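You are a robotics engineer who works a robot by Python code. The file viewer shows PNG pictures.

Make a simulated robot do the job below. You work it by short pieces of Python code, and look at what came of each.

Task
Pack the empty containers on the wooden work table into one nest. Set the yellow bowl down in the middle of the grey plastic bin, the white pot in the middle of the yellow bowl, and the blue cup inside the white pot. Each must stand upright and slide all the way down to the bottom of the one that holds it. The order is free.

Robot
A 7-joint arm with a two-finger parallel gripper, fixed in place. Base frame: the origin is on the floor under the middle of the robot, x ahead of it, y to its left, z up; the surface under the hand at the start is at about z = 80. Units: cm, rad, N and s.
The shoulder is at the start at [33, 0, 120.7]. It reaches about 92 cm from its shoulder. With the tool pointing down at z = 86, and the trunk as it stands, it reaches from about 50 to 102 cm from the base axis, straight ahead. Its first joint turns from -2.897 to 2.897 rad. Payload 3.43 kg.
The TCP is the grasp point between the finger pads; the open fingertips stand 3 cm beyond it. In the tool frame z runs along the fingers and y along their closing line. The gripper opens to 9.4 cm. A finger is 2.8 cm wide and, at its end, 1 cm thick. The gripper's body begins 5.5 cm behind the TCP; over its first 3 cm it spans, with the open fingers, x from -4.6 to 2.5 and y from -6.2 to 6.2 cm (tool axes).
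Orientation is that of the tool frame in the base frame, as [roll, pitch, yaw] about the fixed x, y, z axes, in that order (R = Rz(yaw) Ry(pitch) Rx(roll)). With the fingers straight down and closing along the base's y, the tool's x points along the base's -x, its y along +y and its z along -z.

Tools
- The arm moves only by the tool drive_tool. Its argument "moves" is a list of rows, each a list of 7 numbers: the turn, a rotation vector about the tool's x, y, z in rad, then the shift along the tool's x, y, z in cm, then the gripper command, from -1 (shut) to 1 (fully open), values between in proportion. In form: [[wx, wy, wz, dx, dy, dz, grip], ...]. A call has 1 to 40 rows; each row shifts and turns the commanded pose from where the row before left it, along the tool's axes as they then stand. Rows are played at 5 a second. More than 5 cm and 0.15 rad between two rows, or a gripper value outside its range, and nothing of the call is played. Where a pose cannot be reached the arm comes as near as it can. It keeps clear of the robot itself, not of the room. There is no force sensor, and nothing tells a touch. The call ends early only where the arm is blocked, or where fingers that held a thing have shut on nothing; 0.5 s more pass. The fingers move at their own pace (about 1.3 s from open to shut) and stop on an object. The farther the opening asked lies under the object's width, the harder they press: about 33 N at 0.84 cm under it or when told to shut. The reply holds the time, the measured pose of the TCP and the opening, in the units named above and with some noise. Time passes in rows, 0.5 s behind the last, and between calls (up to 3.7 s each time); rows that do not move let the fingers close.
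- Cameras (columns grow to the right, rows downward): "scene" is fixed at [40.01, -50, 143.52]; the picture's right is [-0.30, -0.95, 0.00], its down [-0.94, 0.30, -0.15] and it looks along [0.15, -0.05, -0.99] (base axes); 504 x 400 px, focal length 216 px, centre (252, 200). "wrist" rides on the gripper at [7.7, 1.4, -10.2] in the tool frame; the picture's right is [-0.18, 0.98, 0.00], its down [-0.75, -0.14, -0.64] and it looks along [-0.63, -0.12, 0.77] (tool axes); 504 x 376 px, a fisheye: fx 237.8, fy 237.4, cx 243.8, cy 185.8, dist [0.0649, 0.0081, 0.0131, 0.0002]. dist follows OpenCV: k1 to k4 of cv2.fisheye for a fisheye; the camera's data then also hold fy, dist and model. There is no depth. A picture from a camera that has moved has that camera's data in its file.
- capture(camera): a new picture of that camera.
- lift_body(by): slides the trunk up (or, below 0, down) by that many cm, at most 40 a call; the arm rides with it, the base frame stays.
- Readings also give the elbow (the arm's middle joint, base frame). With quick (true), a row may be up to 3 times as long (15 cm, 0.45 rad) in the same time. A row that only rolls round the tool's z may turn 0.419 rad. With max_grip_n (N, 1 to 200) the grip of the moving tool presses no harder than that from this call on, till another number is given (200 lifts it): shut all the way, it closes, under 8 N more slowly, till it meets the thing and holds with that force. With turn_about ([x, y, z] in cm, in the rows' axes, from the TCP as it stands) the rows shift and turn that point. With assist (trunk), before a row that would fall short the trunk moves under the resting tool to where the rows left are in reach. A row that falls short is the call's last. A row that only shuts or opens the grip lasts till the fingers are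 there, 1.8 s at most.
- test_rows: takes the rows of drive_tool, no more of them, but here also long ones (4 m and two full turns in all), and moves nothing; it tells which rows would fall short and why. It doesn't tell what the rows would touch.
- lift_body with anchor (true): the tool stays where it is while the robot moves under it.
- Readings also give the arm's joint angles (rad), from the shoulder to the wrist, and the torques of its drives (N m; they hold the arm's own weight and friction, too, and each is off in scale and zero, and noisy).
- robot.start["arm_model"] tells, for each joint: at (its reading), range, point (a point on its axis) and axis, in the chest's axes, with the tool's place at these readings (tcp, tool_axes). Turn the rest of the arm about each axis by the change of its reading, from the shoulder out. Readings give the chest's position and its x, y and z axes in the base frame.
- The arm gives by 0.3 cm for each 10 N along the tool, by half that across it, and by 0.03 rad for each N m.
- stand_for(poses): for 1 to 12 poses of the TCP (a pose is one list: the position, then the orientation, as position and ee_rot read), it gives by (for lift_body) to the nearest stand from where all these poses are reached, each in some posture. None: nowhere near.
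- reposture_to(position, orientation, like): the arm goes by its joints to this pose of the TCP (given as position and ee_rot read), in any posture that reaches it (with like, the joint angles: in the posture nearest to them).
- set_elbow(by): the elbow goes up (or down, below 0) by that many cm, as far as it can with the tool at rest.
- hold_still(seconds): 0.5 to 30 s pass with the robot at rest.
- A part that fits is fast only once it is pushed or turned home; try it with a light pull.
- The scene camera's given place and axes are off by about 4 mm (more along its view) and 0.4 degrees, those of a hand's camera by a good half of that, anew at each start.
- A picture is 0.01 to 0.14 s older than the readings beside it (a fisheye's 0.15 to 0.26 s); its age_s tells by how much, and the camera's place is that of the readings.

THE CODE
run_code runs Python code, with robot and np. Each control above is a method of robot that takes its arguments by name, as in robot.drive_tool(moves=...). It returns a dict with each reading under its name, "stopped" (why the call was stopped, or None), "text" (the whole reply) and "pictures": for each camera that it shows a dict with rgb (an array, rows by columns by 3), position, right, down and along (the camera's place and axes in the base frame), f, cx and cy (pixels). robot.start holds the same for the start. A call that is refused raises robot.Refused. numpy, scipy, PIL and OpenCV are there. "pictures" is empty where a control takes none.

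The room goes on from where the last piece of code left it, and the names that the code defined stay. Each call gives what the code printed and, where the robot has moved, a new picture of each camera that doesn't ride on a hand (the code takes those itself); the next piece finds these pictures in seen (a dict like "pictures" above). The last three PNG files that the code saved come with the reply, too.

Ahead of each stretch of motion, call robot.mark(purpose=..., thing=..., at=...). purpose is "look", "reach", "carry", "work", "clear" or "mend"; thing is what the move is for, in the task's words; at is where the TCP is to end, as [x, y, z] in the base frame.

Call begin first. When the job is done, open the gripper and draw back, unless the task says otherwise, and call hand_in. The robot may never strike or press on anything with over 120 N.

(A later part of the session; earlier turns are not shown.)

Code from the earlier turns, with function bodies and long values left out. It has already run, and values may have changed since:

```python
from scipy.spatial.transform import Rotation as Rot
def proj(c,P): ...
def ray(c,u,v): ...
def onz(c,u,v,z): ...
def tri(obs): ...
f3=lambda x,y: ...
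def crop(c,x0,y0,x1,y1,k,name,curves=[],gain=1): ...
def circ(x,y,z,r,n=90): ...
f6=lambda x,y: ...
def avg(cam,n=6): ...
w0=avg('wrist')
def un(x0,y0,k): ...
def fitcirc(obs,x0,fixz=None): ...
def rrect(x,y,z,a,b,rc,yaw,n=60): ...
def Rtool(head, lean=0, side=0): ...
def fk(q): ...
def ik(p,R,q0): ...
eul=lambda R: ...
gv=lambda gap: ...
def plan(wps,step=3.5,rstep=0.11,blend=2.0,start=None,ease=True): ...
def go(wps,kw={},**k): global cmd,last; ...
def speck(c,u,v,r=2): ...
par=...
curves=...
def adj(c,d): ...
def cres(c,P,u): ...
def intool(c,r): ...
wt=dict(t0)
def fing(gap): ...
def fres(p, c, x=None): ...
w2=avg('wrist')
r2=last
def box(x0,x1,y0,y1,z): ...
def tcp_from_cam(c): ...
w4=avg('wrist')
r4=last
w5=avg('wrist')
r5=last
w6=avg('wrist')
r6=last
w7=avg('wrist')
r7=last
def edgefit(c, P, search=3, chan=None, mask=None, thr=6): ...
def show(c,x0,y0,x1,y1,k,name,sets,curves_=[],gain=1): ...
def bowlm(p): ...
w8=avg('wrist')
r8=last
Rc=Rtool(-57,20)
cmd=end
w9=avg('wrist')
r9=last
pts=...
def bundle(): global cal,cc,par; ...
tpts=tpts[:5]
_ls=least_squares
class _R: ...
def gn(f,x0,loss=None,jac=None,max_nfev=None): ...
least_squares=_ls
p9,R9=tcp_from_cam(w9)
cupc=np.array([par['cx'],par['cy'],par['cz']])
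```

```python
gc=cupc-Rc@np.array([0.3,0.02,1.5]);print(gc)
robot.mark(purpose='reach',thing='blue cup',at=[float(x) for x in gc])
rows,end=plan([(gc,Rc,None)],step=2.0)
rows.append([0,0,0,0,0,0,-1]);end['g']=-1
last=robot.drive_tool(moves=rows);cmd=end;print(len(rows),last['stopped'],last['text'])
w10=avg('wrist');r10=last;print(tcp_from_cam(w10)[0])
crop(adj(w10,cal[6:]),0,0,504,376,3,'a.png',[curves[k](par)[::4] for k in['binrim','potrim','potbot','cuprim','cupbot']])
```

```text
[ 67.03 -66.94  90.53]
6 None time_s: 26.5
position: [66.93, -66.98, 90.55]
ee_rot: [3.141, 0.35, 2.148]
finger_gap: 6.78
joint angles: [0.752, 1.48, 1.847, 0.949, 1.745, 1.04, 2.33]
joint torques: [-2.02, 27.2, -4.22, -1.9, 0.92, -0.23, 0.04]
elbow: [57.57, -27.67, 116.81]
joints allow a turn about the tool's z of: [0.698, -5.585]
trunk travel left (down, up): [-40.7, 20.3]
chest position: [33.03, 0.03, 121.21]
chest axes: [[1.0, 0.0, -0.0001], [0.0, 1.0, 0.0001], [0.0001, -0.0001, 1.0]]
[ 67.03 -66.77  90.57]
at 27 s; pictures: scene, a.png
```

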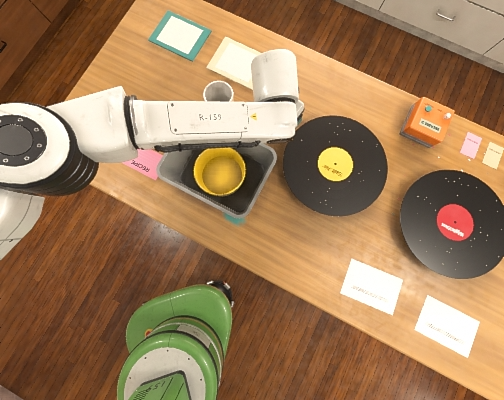

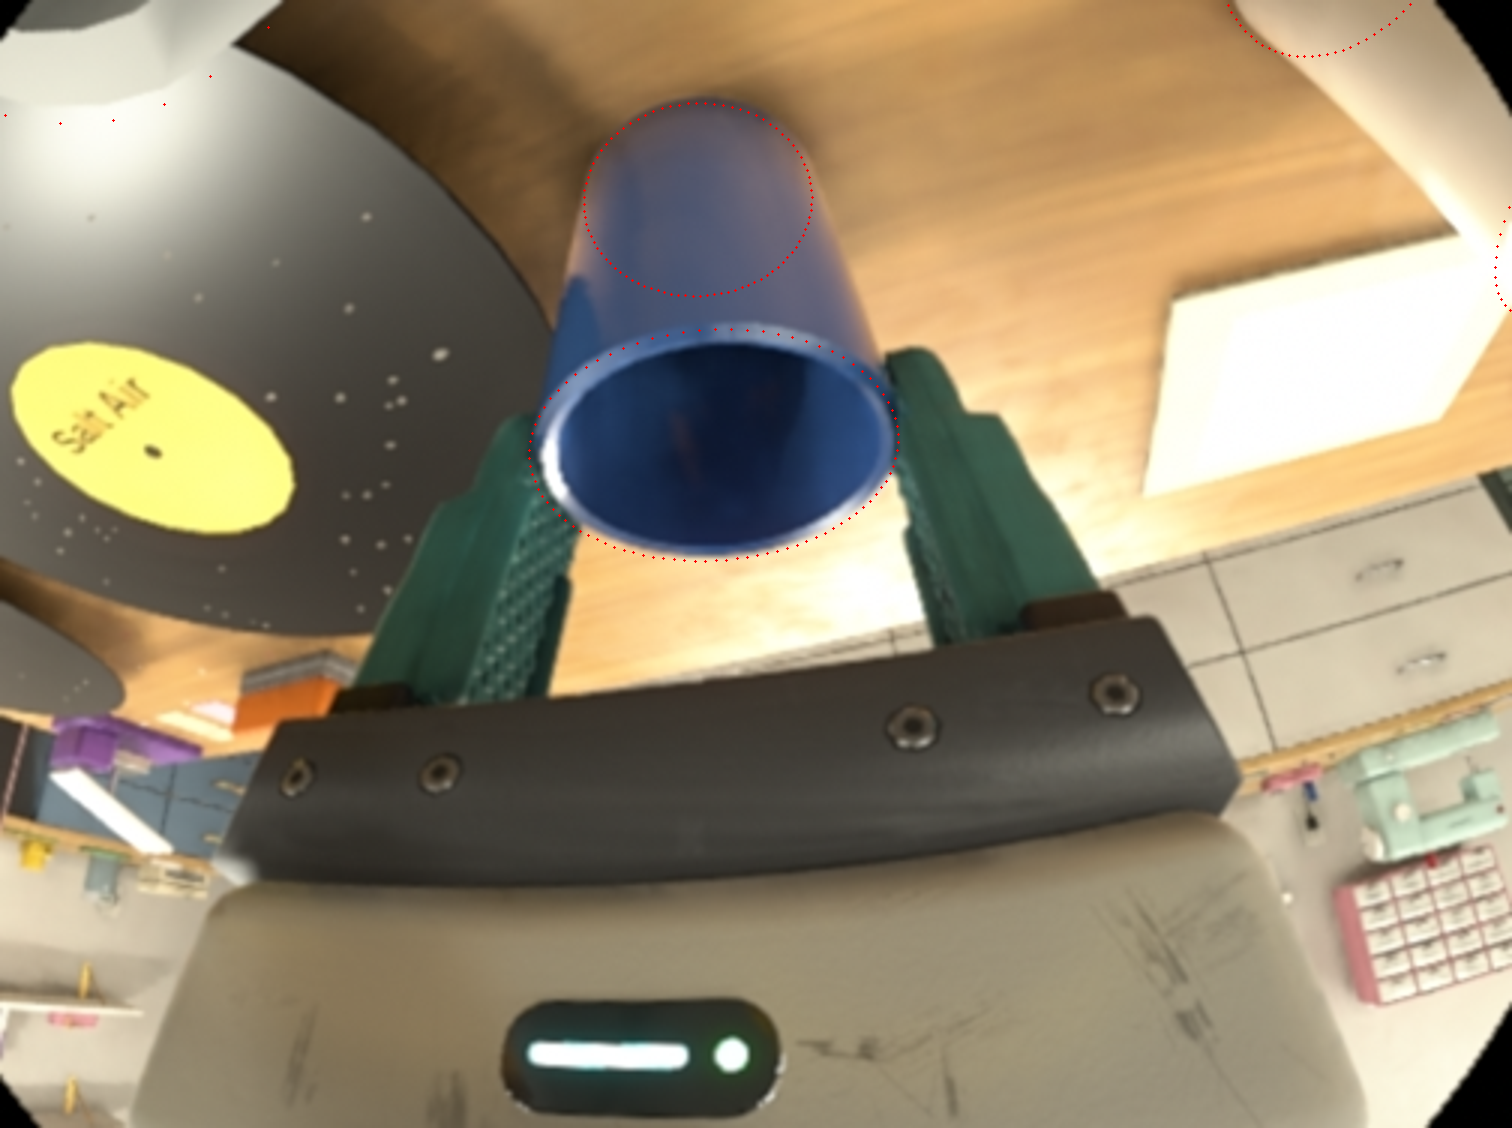

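```python
dp=np.array([par['px']-par['cx'],par['py']-par['cy'],0])
robot.mark(purpose='carry',thing='blue cup',at=[float(x) for x in gc+dp+[0,0,3.0]])
go([(gc+[0,0,2.5],None,None)],step=1.0)
w11=avg('wrist');r11=last
crop(w10,140,15,340,215,5,'a.png')
crop(w11,140,15,340,215,5,'b.png')
```

```text
5 rows; stopped None pos [66.99, -66.91, 92.93] err [-0.04  0.03 -0.1 ] roterr deg [-0.06 -0.05 -0.07] gap 6.78 
 q [0.733, 1.52, 1.833, 0.995, 1.733, 1.073, 2.316] tq [-1.67, 28.33, -5.16, -2.14, 1.17, -0.18, 0.12] elbow [58.13, -27.4, 118.35] chest [33.04, 0.02, 121.21]
at 28 s; pictures: scene, a.png, b.png
```

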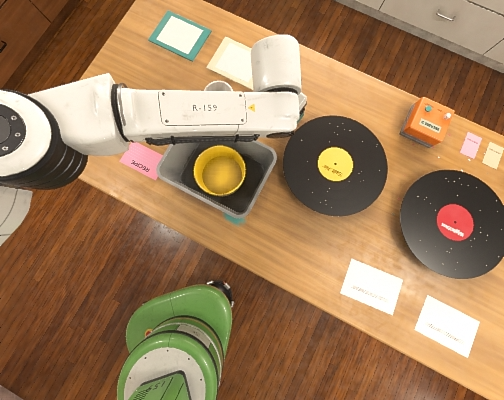

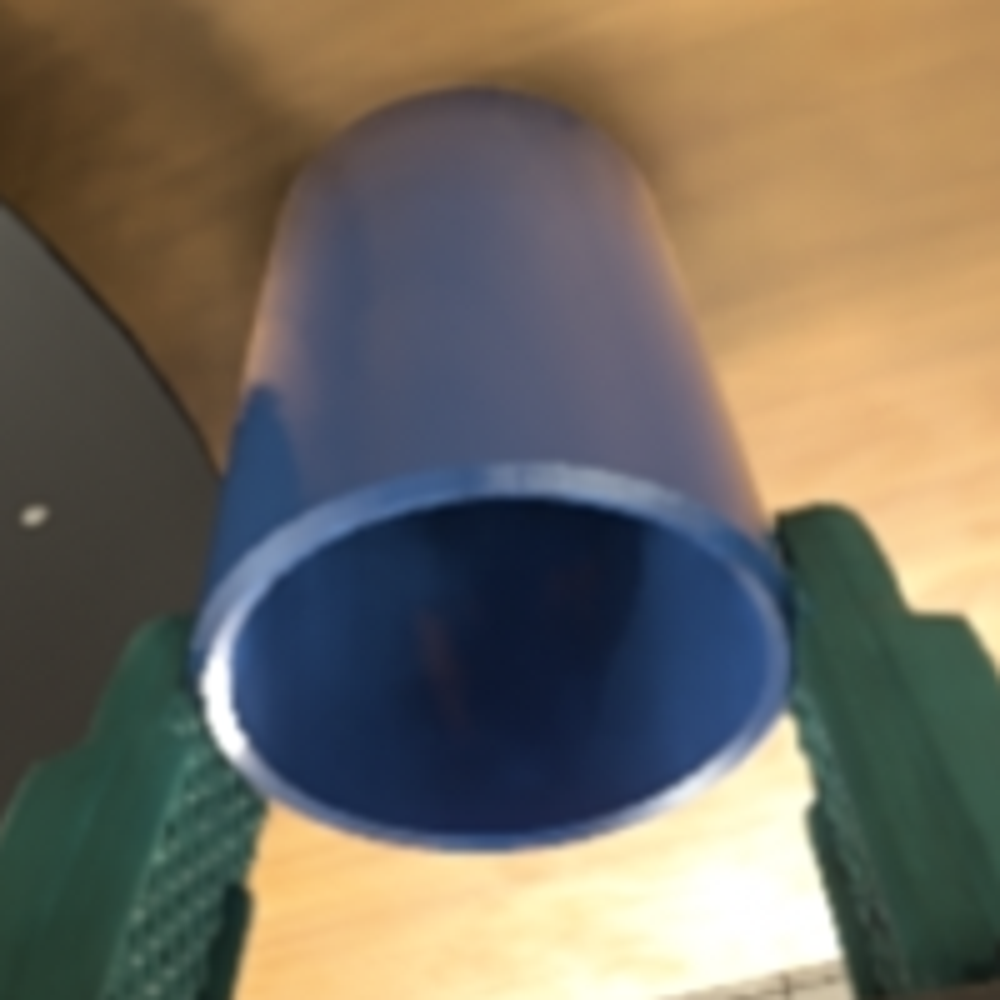

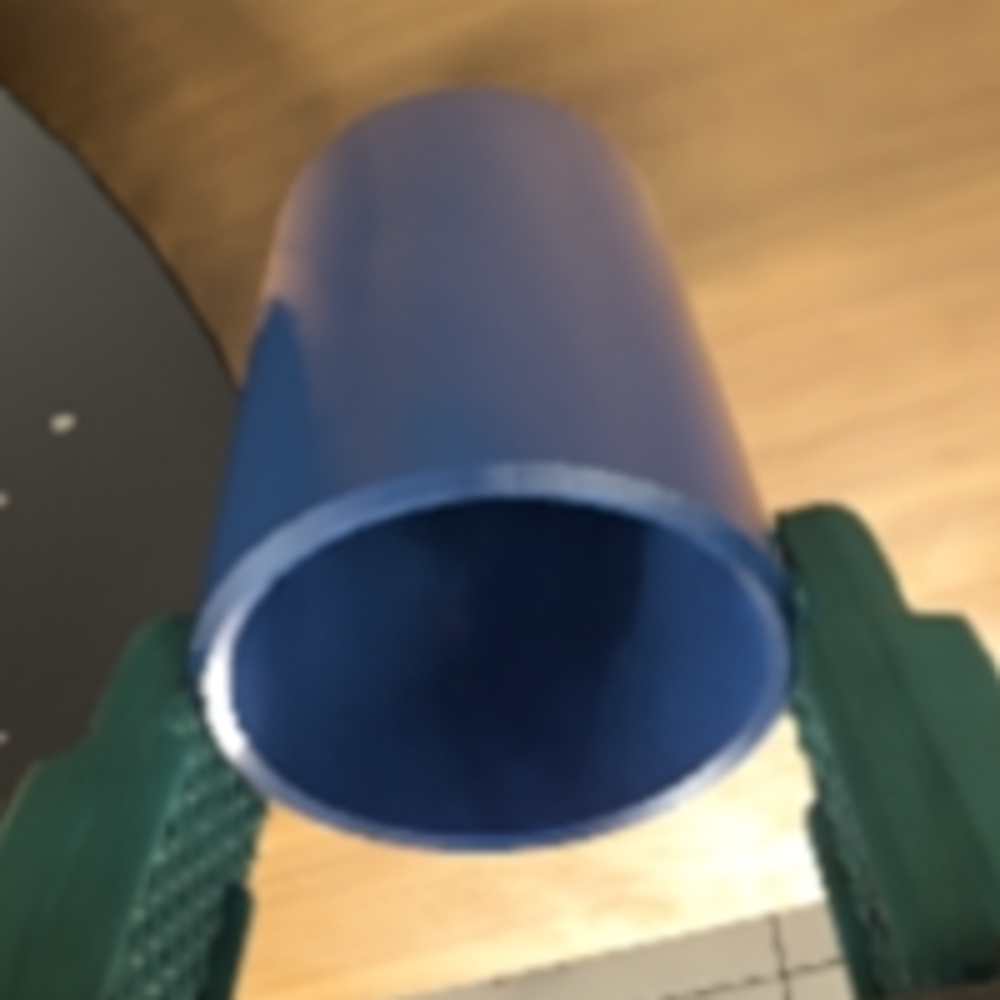

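```python
rows,end=plan([(gc+.08*dp+[0,0,8],None,None),(gc+.38*dp+[0,0,12.7],None,None),(gc+.9*dp+[0,0,12.5],None,None),(gc+dp+[0,0,11.1],None,None)],step=2.4,blend=1.5)
rows.append([0,0,0,0,0,0,-1])
t=robot.test_rows(moves=rows)['text'];print(t);assert 'every row' in t
last=robot.drive_tool(moves=rows);cmd=end;print(len(rows),last['stopped'],end['p'],last['text'])
w12=avg('wrist');r12=last;s12=avg('scene');print(tcp_from_cam(w12)[0])
crop(adj(w12,cal[6:]),130,0,350,210,6,'a.png',[curves[k](par)[::4] for k in['potrim','potin']]+[curves[k](par)[::6]+dp+[0,0,11.1] for k in['cuprim','cupbot']])
crop(adj(s12,cal[:6]),160,40,280,140,10,'b.png',[curves[k](par)[::6] for k in['potrim']]+[curves[k](par)[::9]+dp+[0,0,11.1] for k in['cuprim','cupbot']])
```

```text
every row is in reach
13 None [ 77.65 -52.06 101.63] time_s: 30.9
position: [77.48, -52.08, 101.54]
ee_rot: [3.141, 0.35, 2.148]
finger_gap: 6.78
joint angles: [0.237, 1.677, 1.752, 1.487, 1.698, 1.141, 2.358]
joint torques: [-2.02, 25.62, -7.53, -1.58, 1.3, -0.26, 0.03]
elbow: [68.13, -12.24, 124.55]
joints allow a turn about the tool's z of: [0.524, -5.934]
trunk travel left (down, up): [-40.7, 20.3]
chest position: [33.04, 0.03, 121.24]
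chest axes: [[1.0, 0.0, -0.0003], [0.0, 1.0, 0.0001], [0.0003, -0.0001, 1.0]]
[ 77.39 -51.9  101.64]
at 31 s; pictures: scene, a.png, b.png
```

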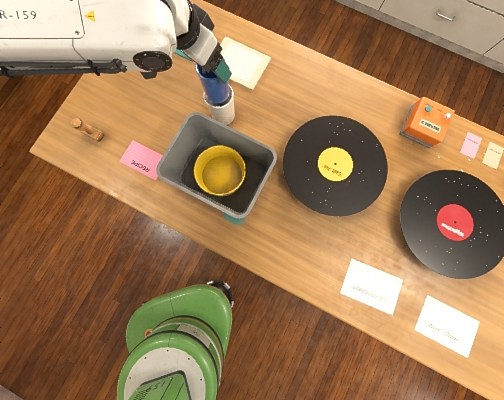

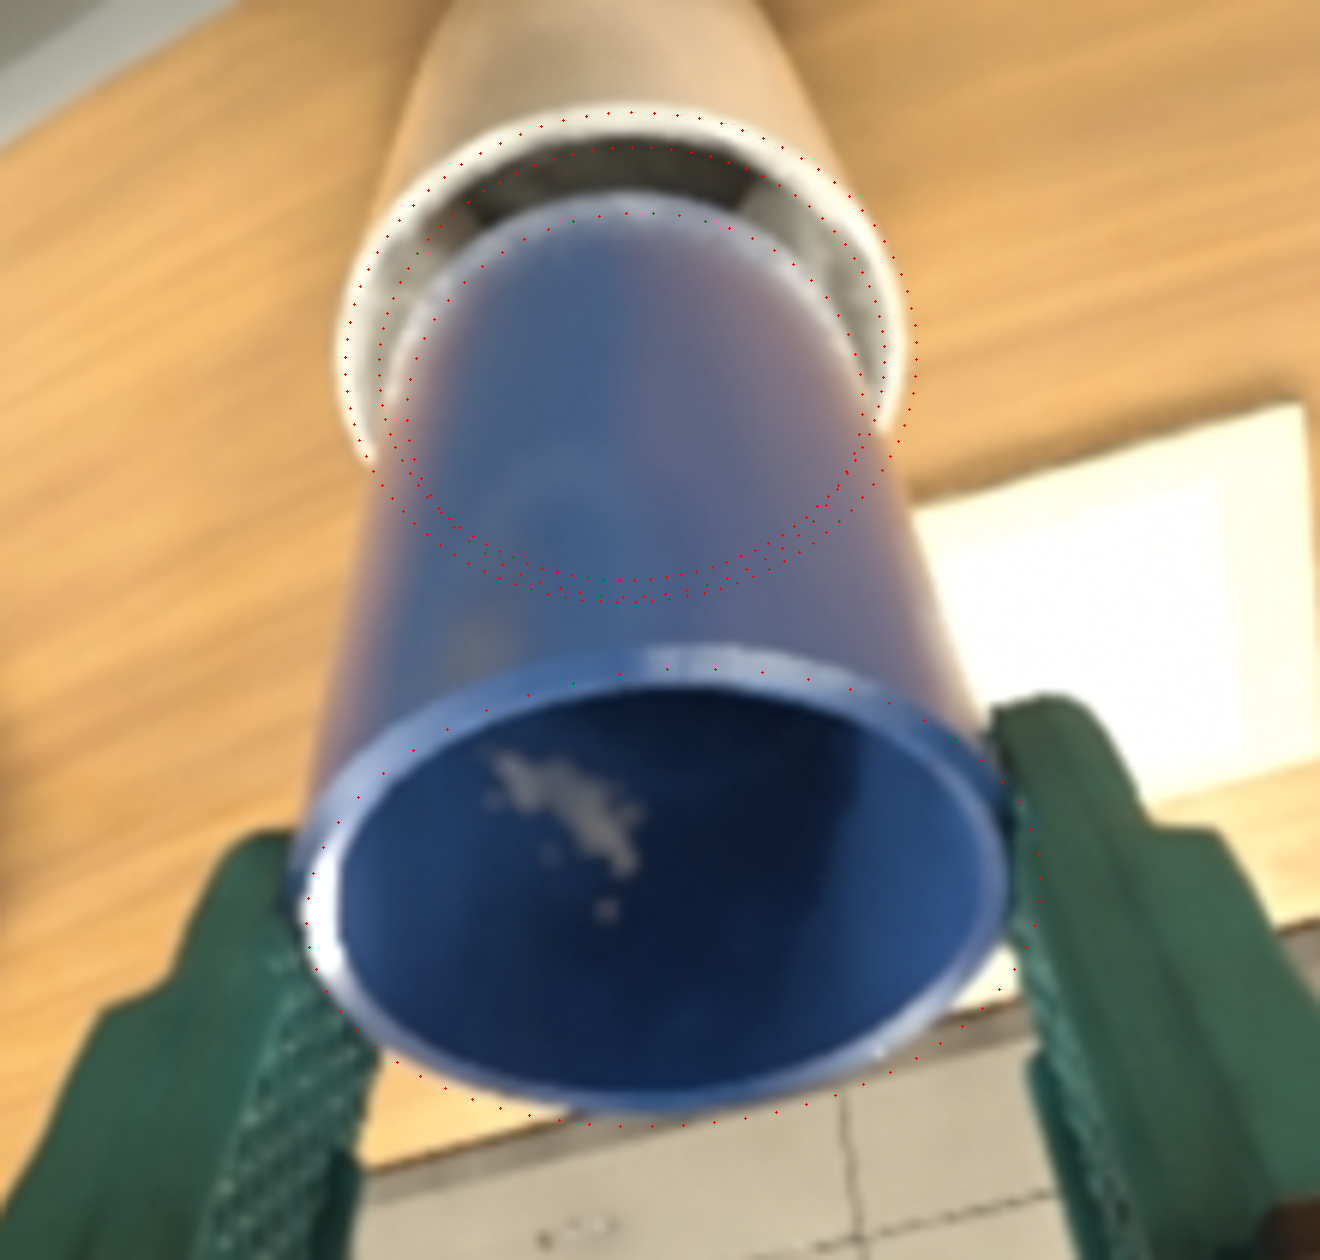

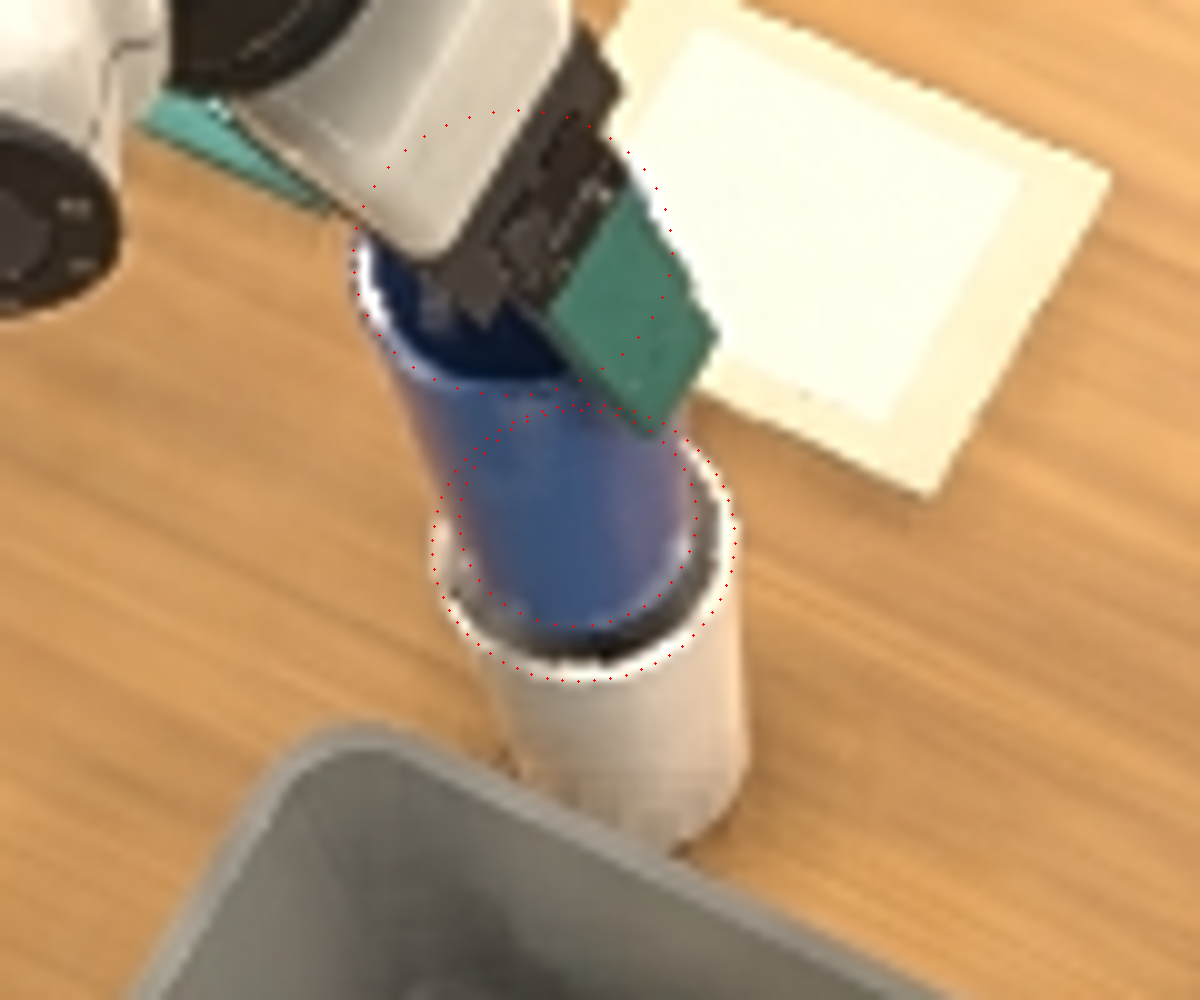

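```python
c12=adj(w12,cal[6:]);cs=adj(s12,cal[:6])
def fitxy(c,x,y,z,r,mask,search=3,freer=True):
    p=np.array([x,y,r])
    for it in range(3):
        u=edgefit(c,circ(p[0],p[1],z,p[2],120),search if it==0 else 2,mask=mask)
        o=least_squares(lambda a:cres(c,circ(a[0],a[1],z,a[2],720),u)+[(a[2]-r)/(.1 if freer else .002)],p,diff_step=1e-4,loss='soft_l1',f_scale=.4);p=o.x
    return p,u,np.std(o.fun)
a=fitxy(c12,par['px']-.2,par['py']+.05,par['pz'],par['pr'],lambda u,v:v<72)
b=fitxy(c12,par['px']-.3,par['py']+.15,par['zt']+11.08,par['cbr'],lambda u,v:v<55)
d=fitxy(c12,par['px']-.3,par['py']+.15,par['cz']+11.08,par['cir'],None)
print(a[0],a[2],b[0],b[2],d[0],d[2])
show(c12,130,0,350,210,6,'a.png',[a[1],b[1],d[1]])
a2=fitxy(cs,par['px'],par['py'],par['pz'],par['pr'],lambda u,v:v>93 or (u>229 and v>85),2)
b2=fitxy(cs,par['px'],par['py'],par['zt']+11.08,par['cbr'],lambda u,v:v>97 or (u>222 and v>93),2,False)
print(a2[0],a2[2],b2[0],b2[2])
```

```text
[ 77.6  -52.15   4.02] 0.1563439035326865 [ 77.53 -52.08   3.13] 0.209335646298319 [ 77.53 -52.05   3.06] 0.1854827137537861
[ 77.98 -52.19   3.75] 0.59364515835839 [ 77.63 -52.34   3.11] 0.44366123267025503
at 31 s; pictures: a.png
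```

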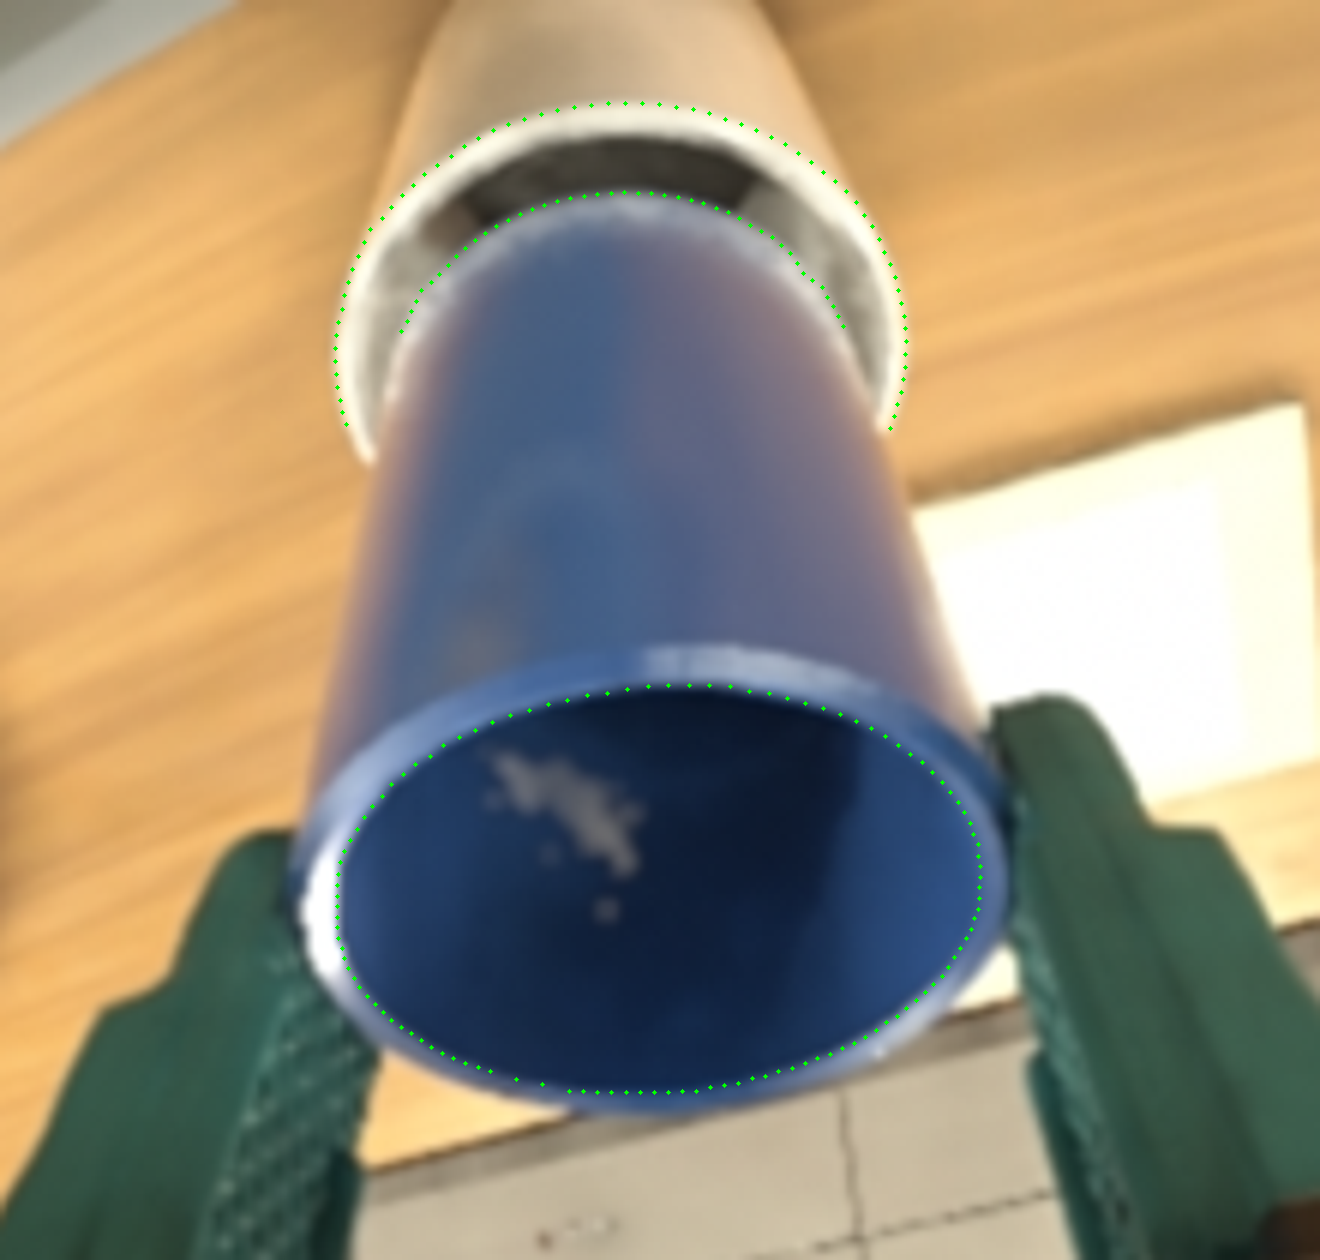

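```python
tc=gc+dp+[.08,-.07,0];tc[2]=93.65
robot.mark(purpose='carry',thing='blue cup',at=[float(x) for x in tc])
go([(tc+[0,0,7],None,None),(tc,None,None)],step=1.2,blend=.3)
w13=avg('wrist');r13=last;s13=avg('scene');print(tcp_from_cam(w13)[0])
crop(adj(w13,cal[6:]),130,0,350,210,6,'a.png',[curves[k](par)[::4]+[-.19,.09,0] for k in['potrim','potbot']])
crop(adj(s13,cal[:6]),160,40,280,140,10,'b.png',[curves[k](par)[::6] for k in['potrim','potbot']])
```

```text
9 rows; stopped None pos [77.68, -52.07, 93.71] err [-0.05  0.06  0.06] roterr deg [-0.06 -0.05 -0.07] gap 6.78 
 q [0.258, 1.564, 1.843, 1.44, 1.801, 1.044, 2.339] tq [-1.46, 24.74, -7.91, -1.8, 1.12, -0.22, 0.1] elbow [67.99, -12.88, 119.83] chest [33.04, 0.03, 121.24]
[ 77.72 -52.04  93.66]
at 33 s; pictures: scene, a.png, b.png
```

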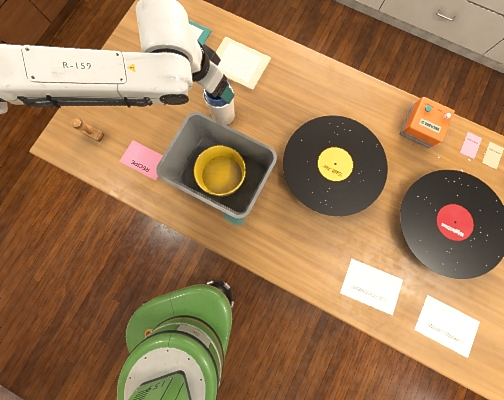

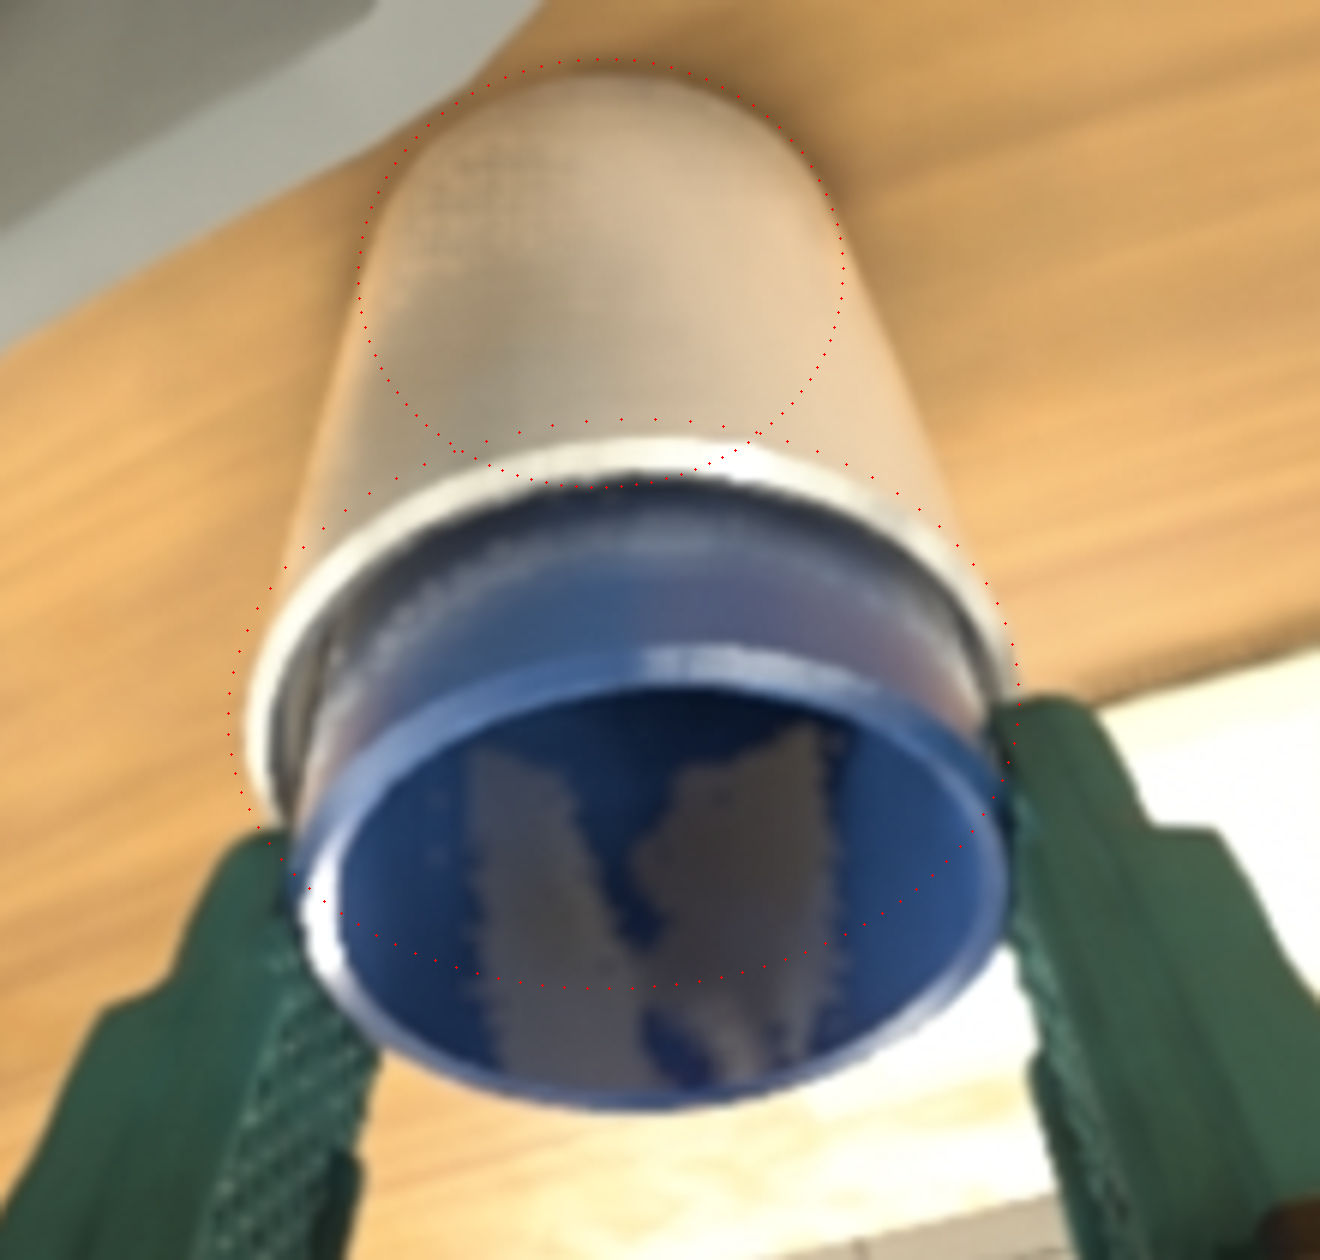

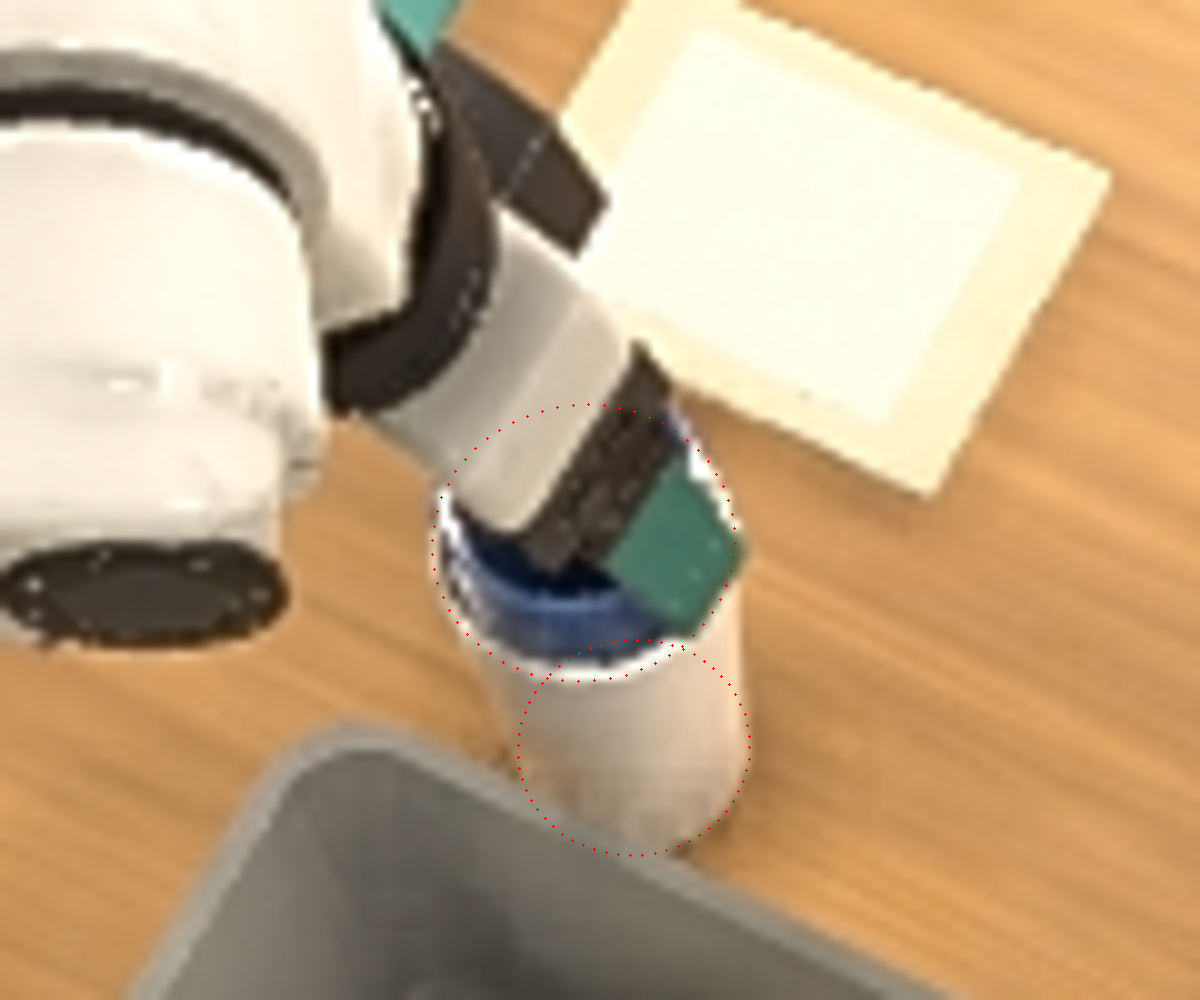

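```python
robot.mark(purpose='clear',thing='blue cup',at=[float(x) for x in tc])
last=robot.drive_tool(moves=[[0,0,0,0,0,0,1]]);cmd['g']=1;print(last['stopped'],last['position'],last['finger_gap'])
w14=avg('wrist');r14=last;s14=avg('scene');c14=adj(w14,cal[6:]);p14,R14=tcp_from_cam(w14);print(p14)
a=fitxy(c14,par['px'],par['py'],par['pz'],par['pr'],lambda u,v:v<115,2.2);print(a[0],a[2],R14.T@(np.r_[a[0][:2],par['pz']]-p14))
show(c14,130,0,350,210,6,'a.png',[a[1]])
crop(adj(s14,cal[:6]),160,40,280,140,10,'b.png',[curves[k](par)[::6] for k in['potrim','potbot']])
```

```text
None [77.73, -52.09, 93.73] 9.37
[ 77.77 -52.06  93.69]
[ 77.76 -52.24   4.  ] 0.16773150721465474 [ 1.11 -0.1   3.46]
at 34 s; pictures: scene, a.png, b.png
```

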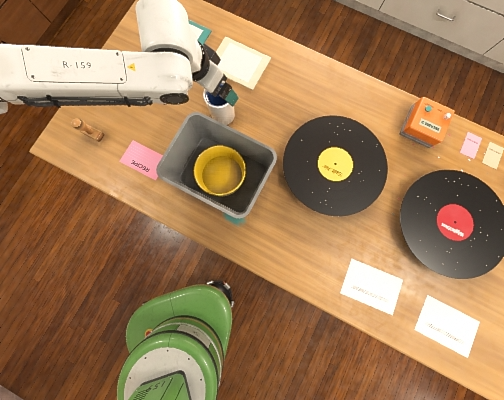

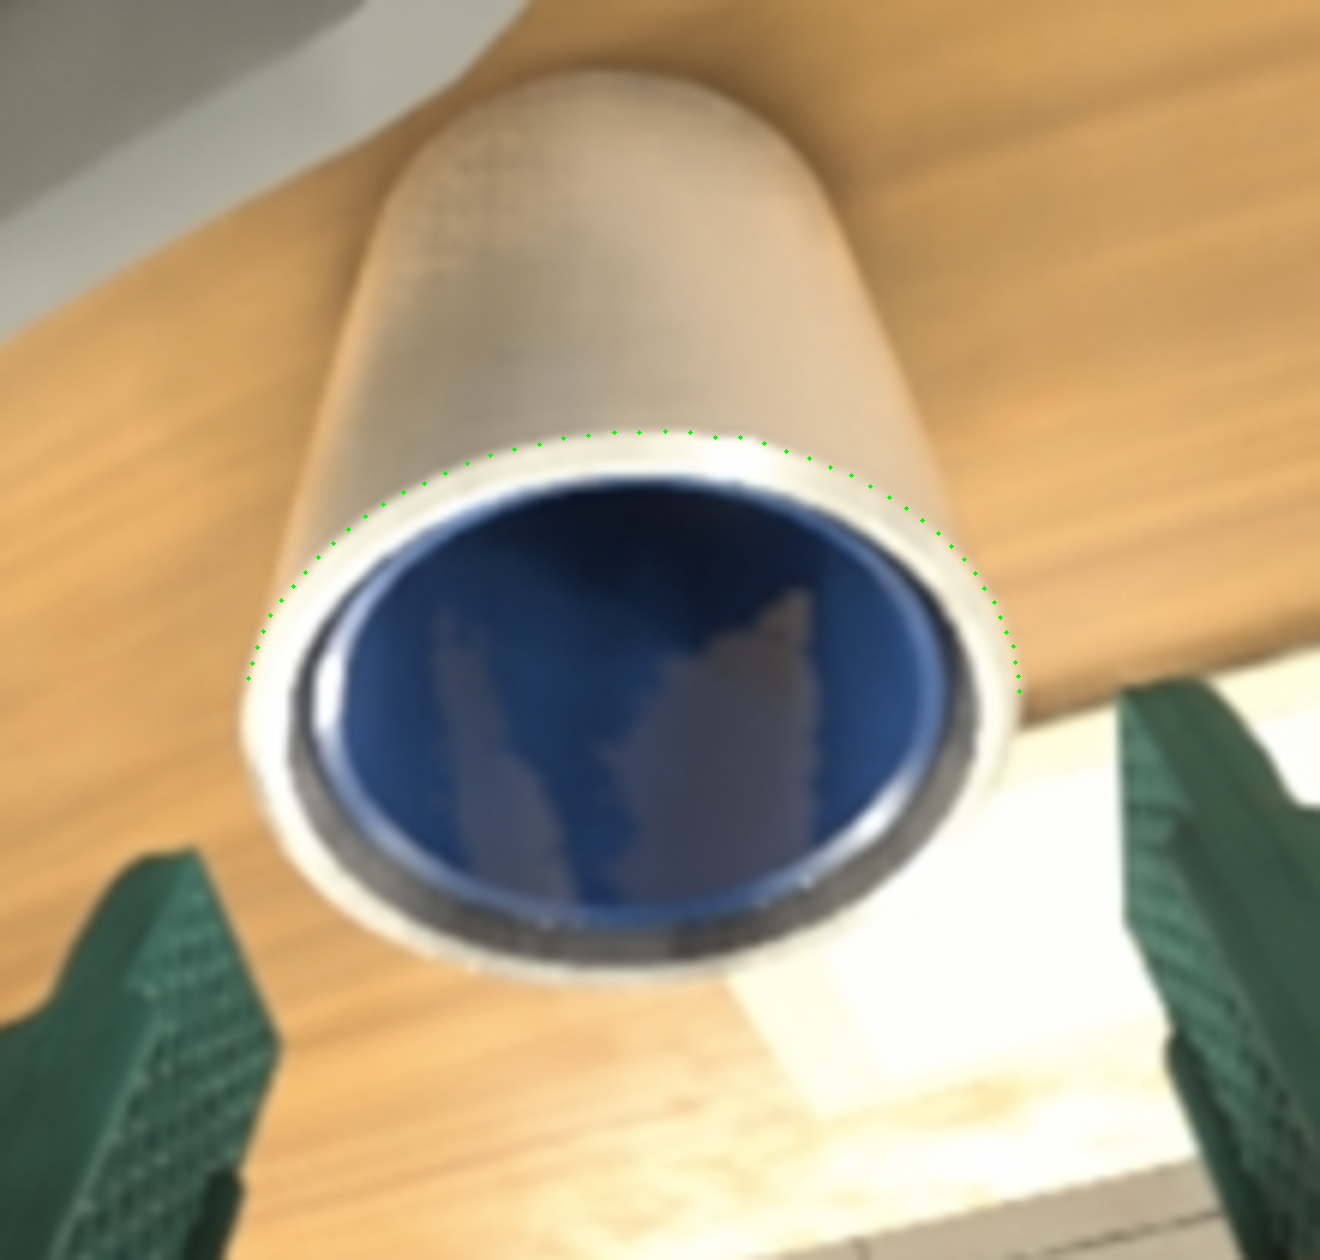

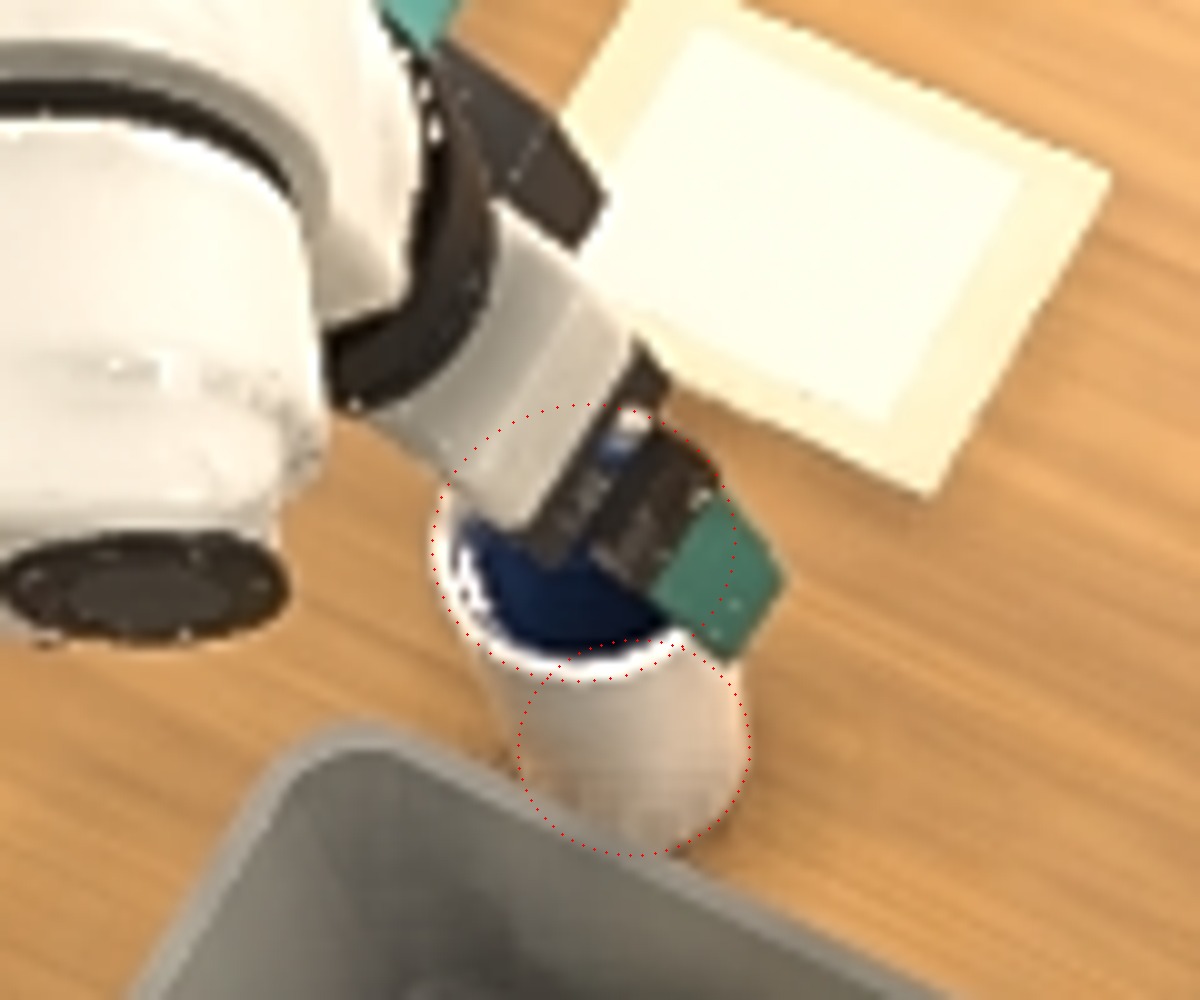

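```python
A=un(130,0,6)
cin=[A(*p) for p in [(341,700),(360,615),(420,545),(520,498),(640,481),(760,502),(860,560),(915,640),(920,710),(880,805),(790,872),(630,907),(500,888),(400,825),(355,765)]]
o=least_squares(lambda a:cres(c14,circ(a[0],a[1],a[2],3.06,720),cin),[77.8,-52.2,89.5],diff_step=1e-4);print(o.x,np.std(o.fun))
o=least_squares(lambda a:cres(c14,circ(a[0],a[1],a[2],3.06,720),cin)+[(a[0]-77.76)/.03,(a[1]+52.24)/.03],[77.8,-52.2,89.5],diff_step=1e-4);print(o.x,'cup base above table',o.x[2]-par['cz'])
cs=adj(s14,cal[:6]);b=fitxy(cs,par['nx']-.3,par['ny'],par['bz']+.32,par['br'],None,2);print('bowl',b[0],b[2],'bin',par['nx'],par['ny'])
show(cs,150,105,285,230,8,'b.png',[b[1]],[curves['binrim'](par)[::3]])
```

```text
[ 77.73 -52.15  89.54] 0.5236909287795336
[ 77.76 -52.22  89.46] cup base above table 0.43841566402726073
bowl [ 58.96 -46.51   7.06] 0.22701948636578587 bin 59.416478774108896 -46.54918231426575
at 34 s; pictures: b.png
```

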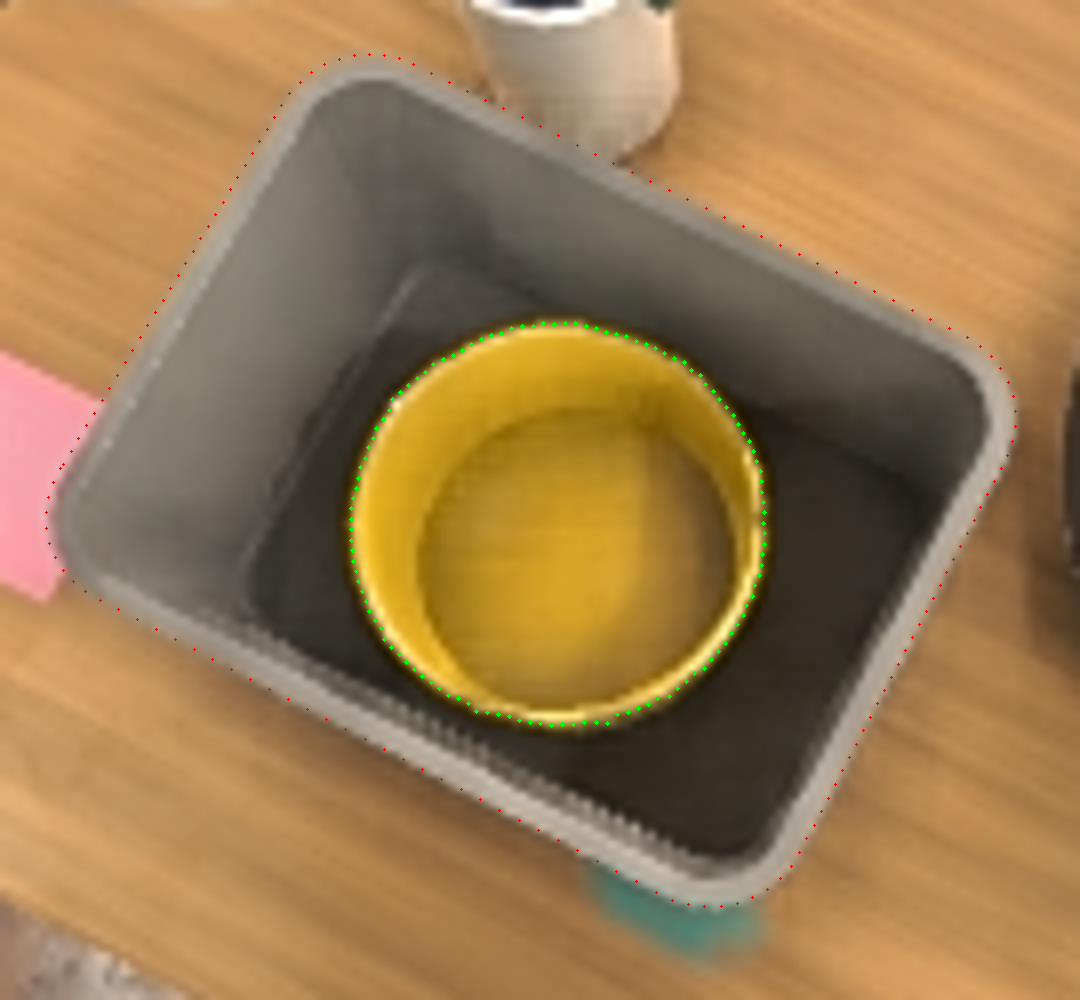

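```python
gp=tc+Rc@np.array([1.2,-.05,2.35]);print(gp)
robot.mark(purpose='reach',thing='white pot',at=[float(x) for x in gp])
rows,end=plan([(gp,None,None)],step=1.3);rows.append([0,0,0,0,0,0,-1]);end['g']=-1
last=robot.drive_tool(moves=rows);cmd=end;print(last['stopped'],last['position'],last['finger_gap'],last['joint torques'])
w15=avg('wrist');r15=last;print(tcp_from_cam(w15)[0])
assert last['stopped'] is None and 7.5<last['finger_gap']<8.4
db=np.array([59.0-77.76,-46.52+52.24,0])
robot.mark(purpose='carry',thing='white pot',at=[float(x) for x in gp+db+[0,0,.65]])
go([(gp+[0,0,2.5],None,None)],step=1.0)
w16=avg('wrist');r16=last
crop(w15,140,15,340,215,5,'a.png',gain=.9)
crop(w16,140,15,340,215,5,'b.png',gain=.9)
```

```text
[ 77.51 -51.88  91.03]
None [77.56, -51.79, 91.01] 7.74 [-2.38, 23.58, -6.29, -1.41, 1.03, -0.13, 0.07]
[ 77.53 -51.87  91.11]
5 rows; stopped None pos [77.49, -51.9, 93.45] err [-0.02 -0.02 -0.08] roterr deg [-0.12  0.12 -0.07] gap 7.74 
 q [0.257, 1.566, 1.848, 1.452, 1.805, 1.044, 2.328] tq [-1.7, 26.48, -8.38, -1.87, 1.35, -0.32, 0.1] elbow [67.88, -13.06, 120.04] chest [33.04, 0.02, 121.24]
at 38 s; pictures: scene, a.png, b.png
```

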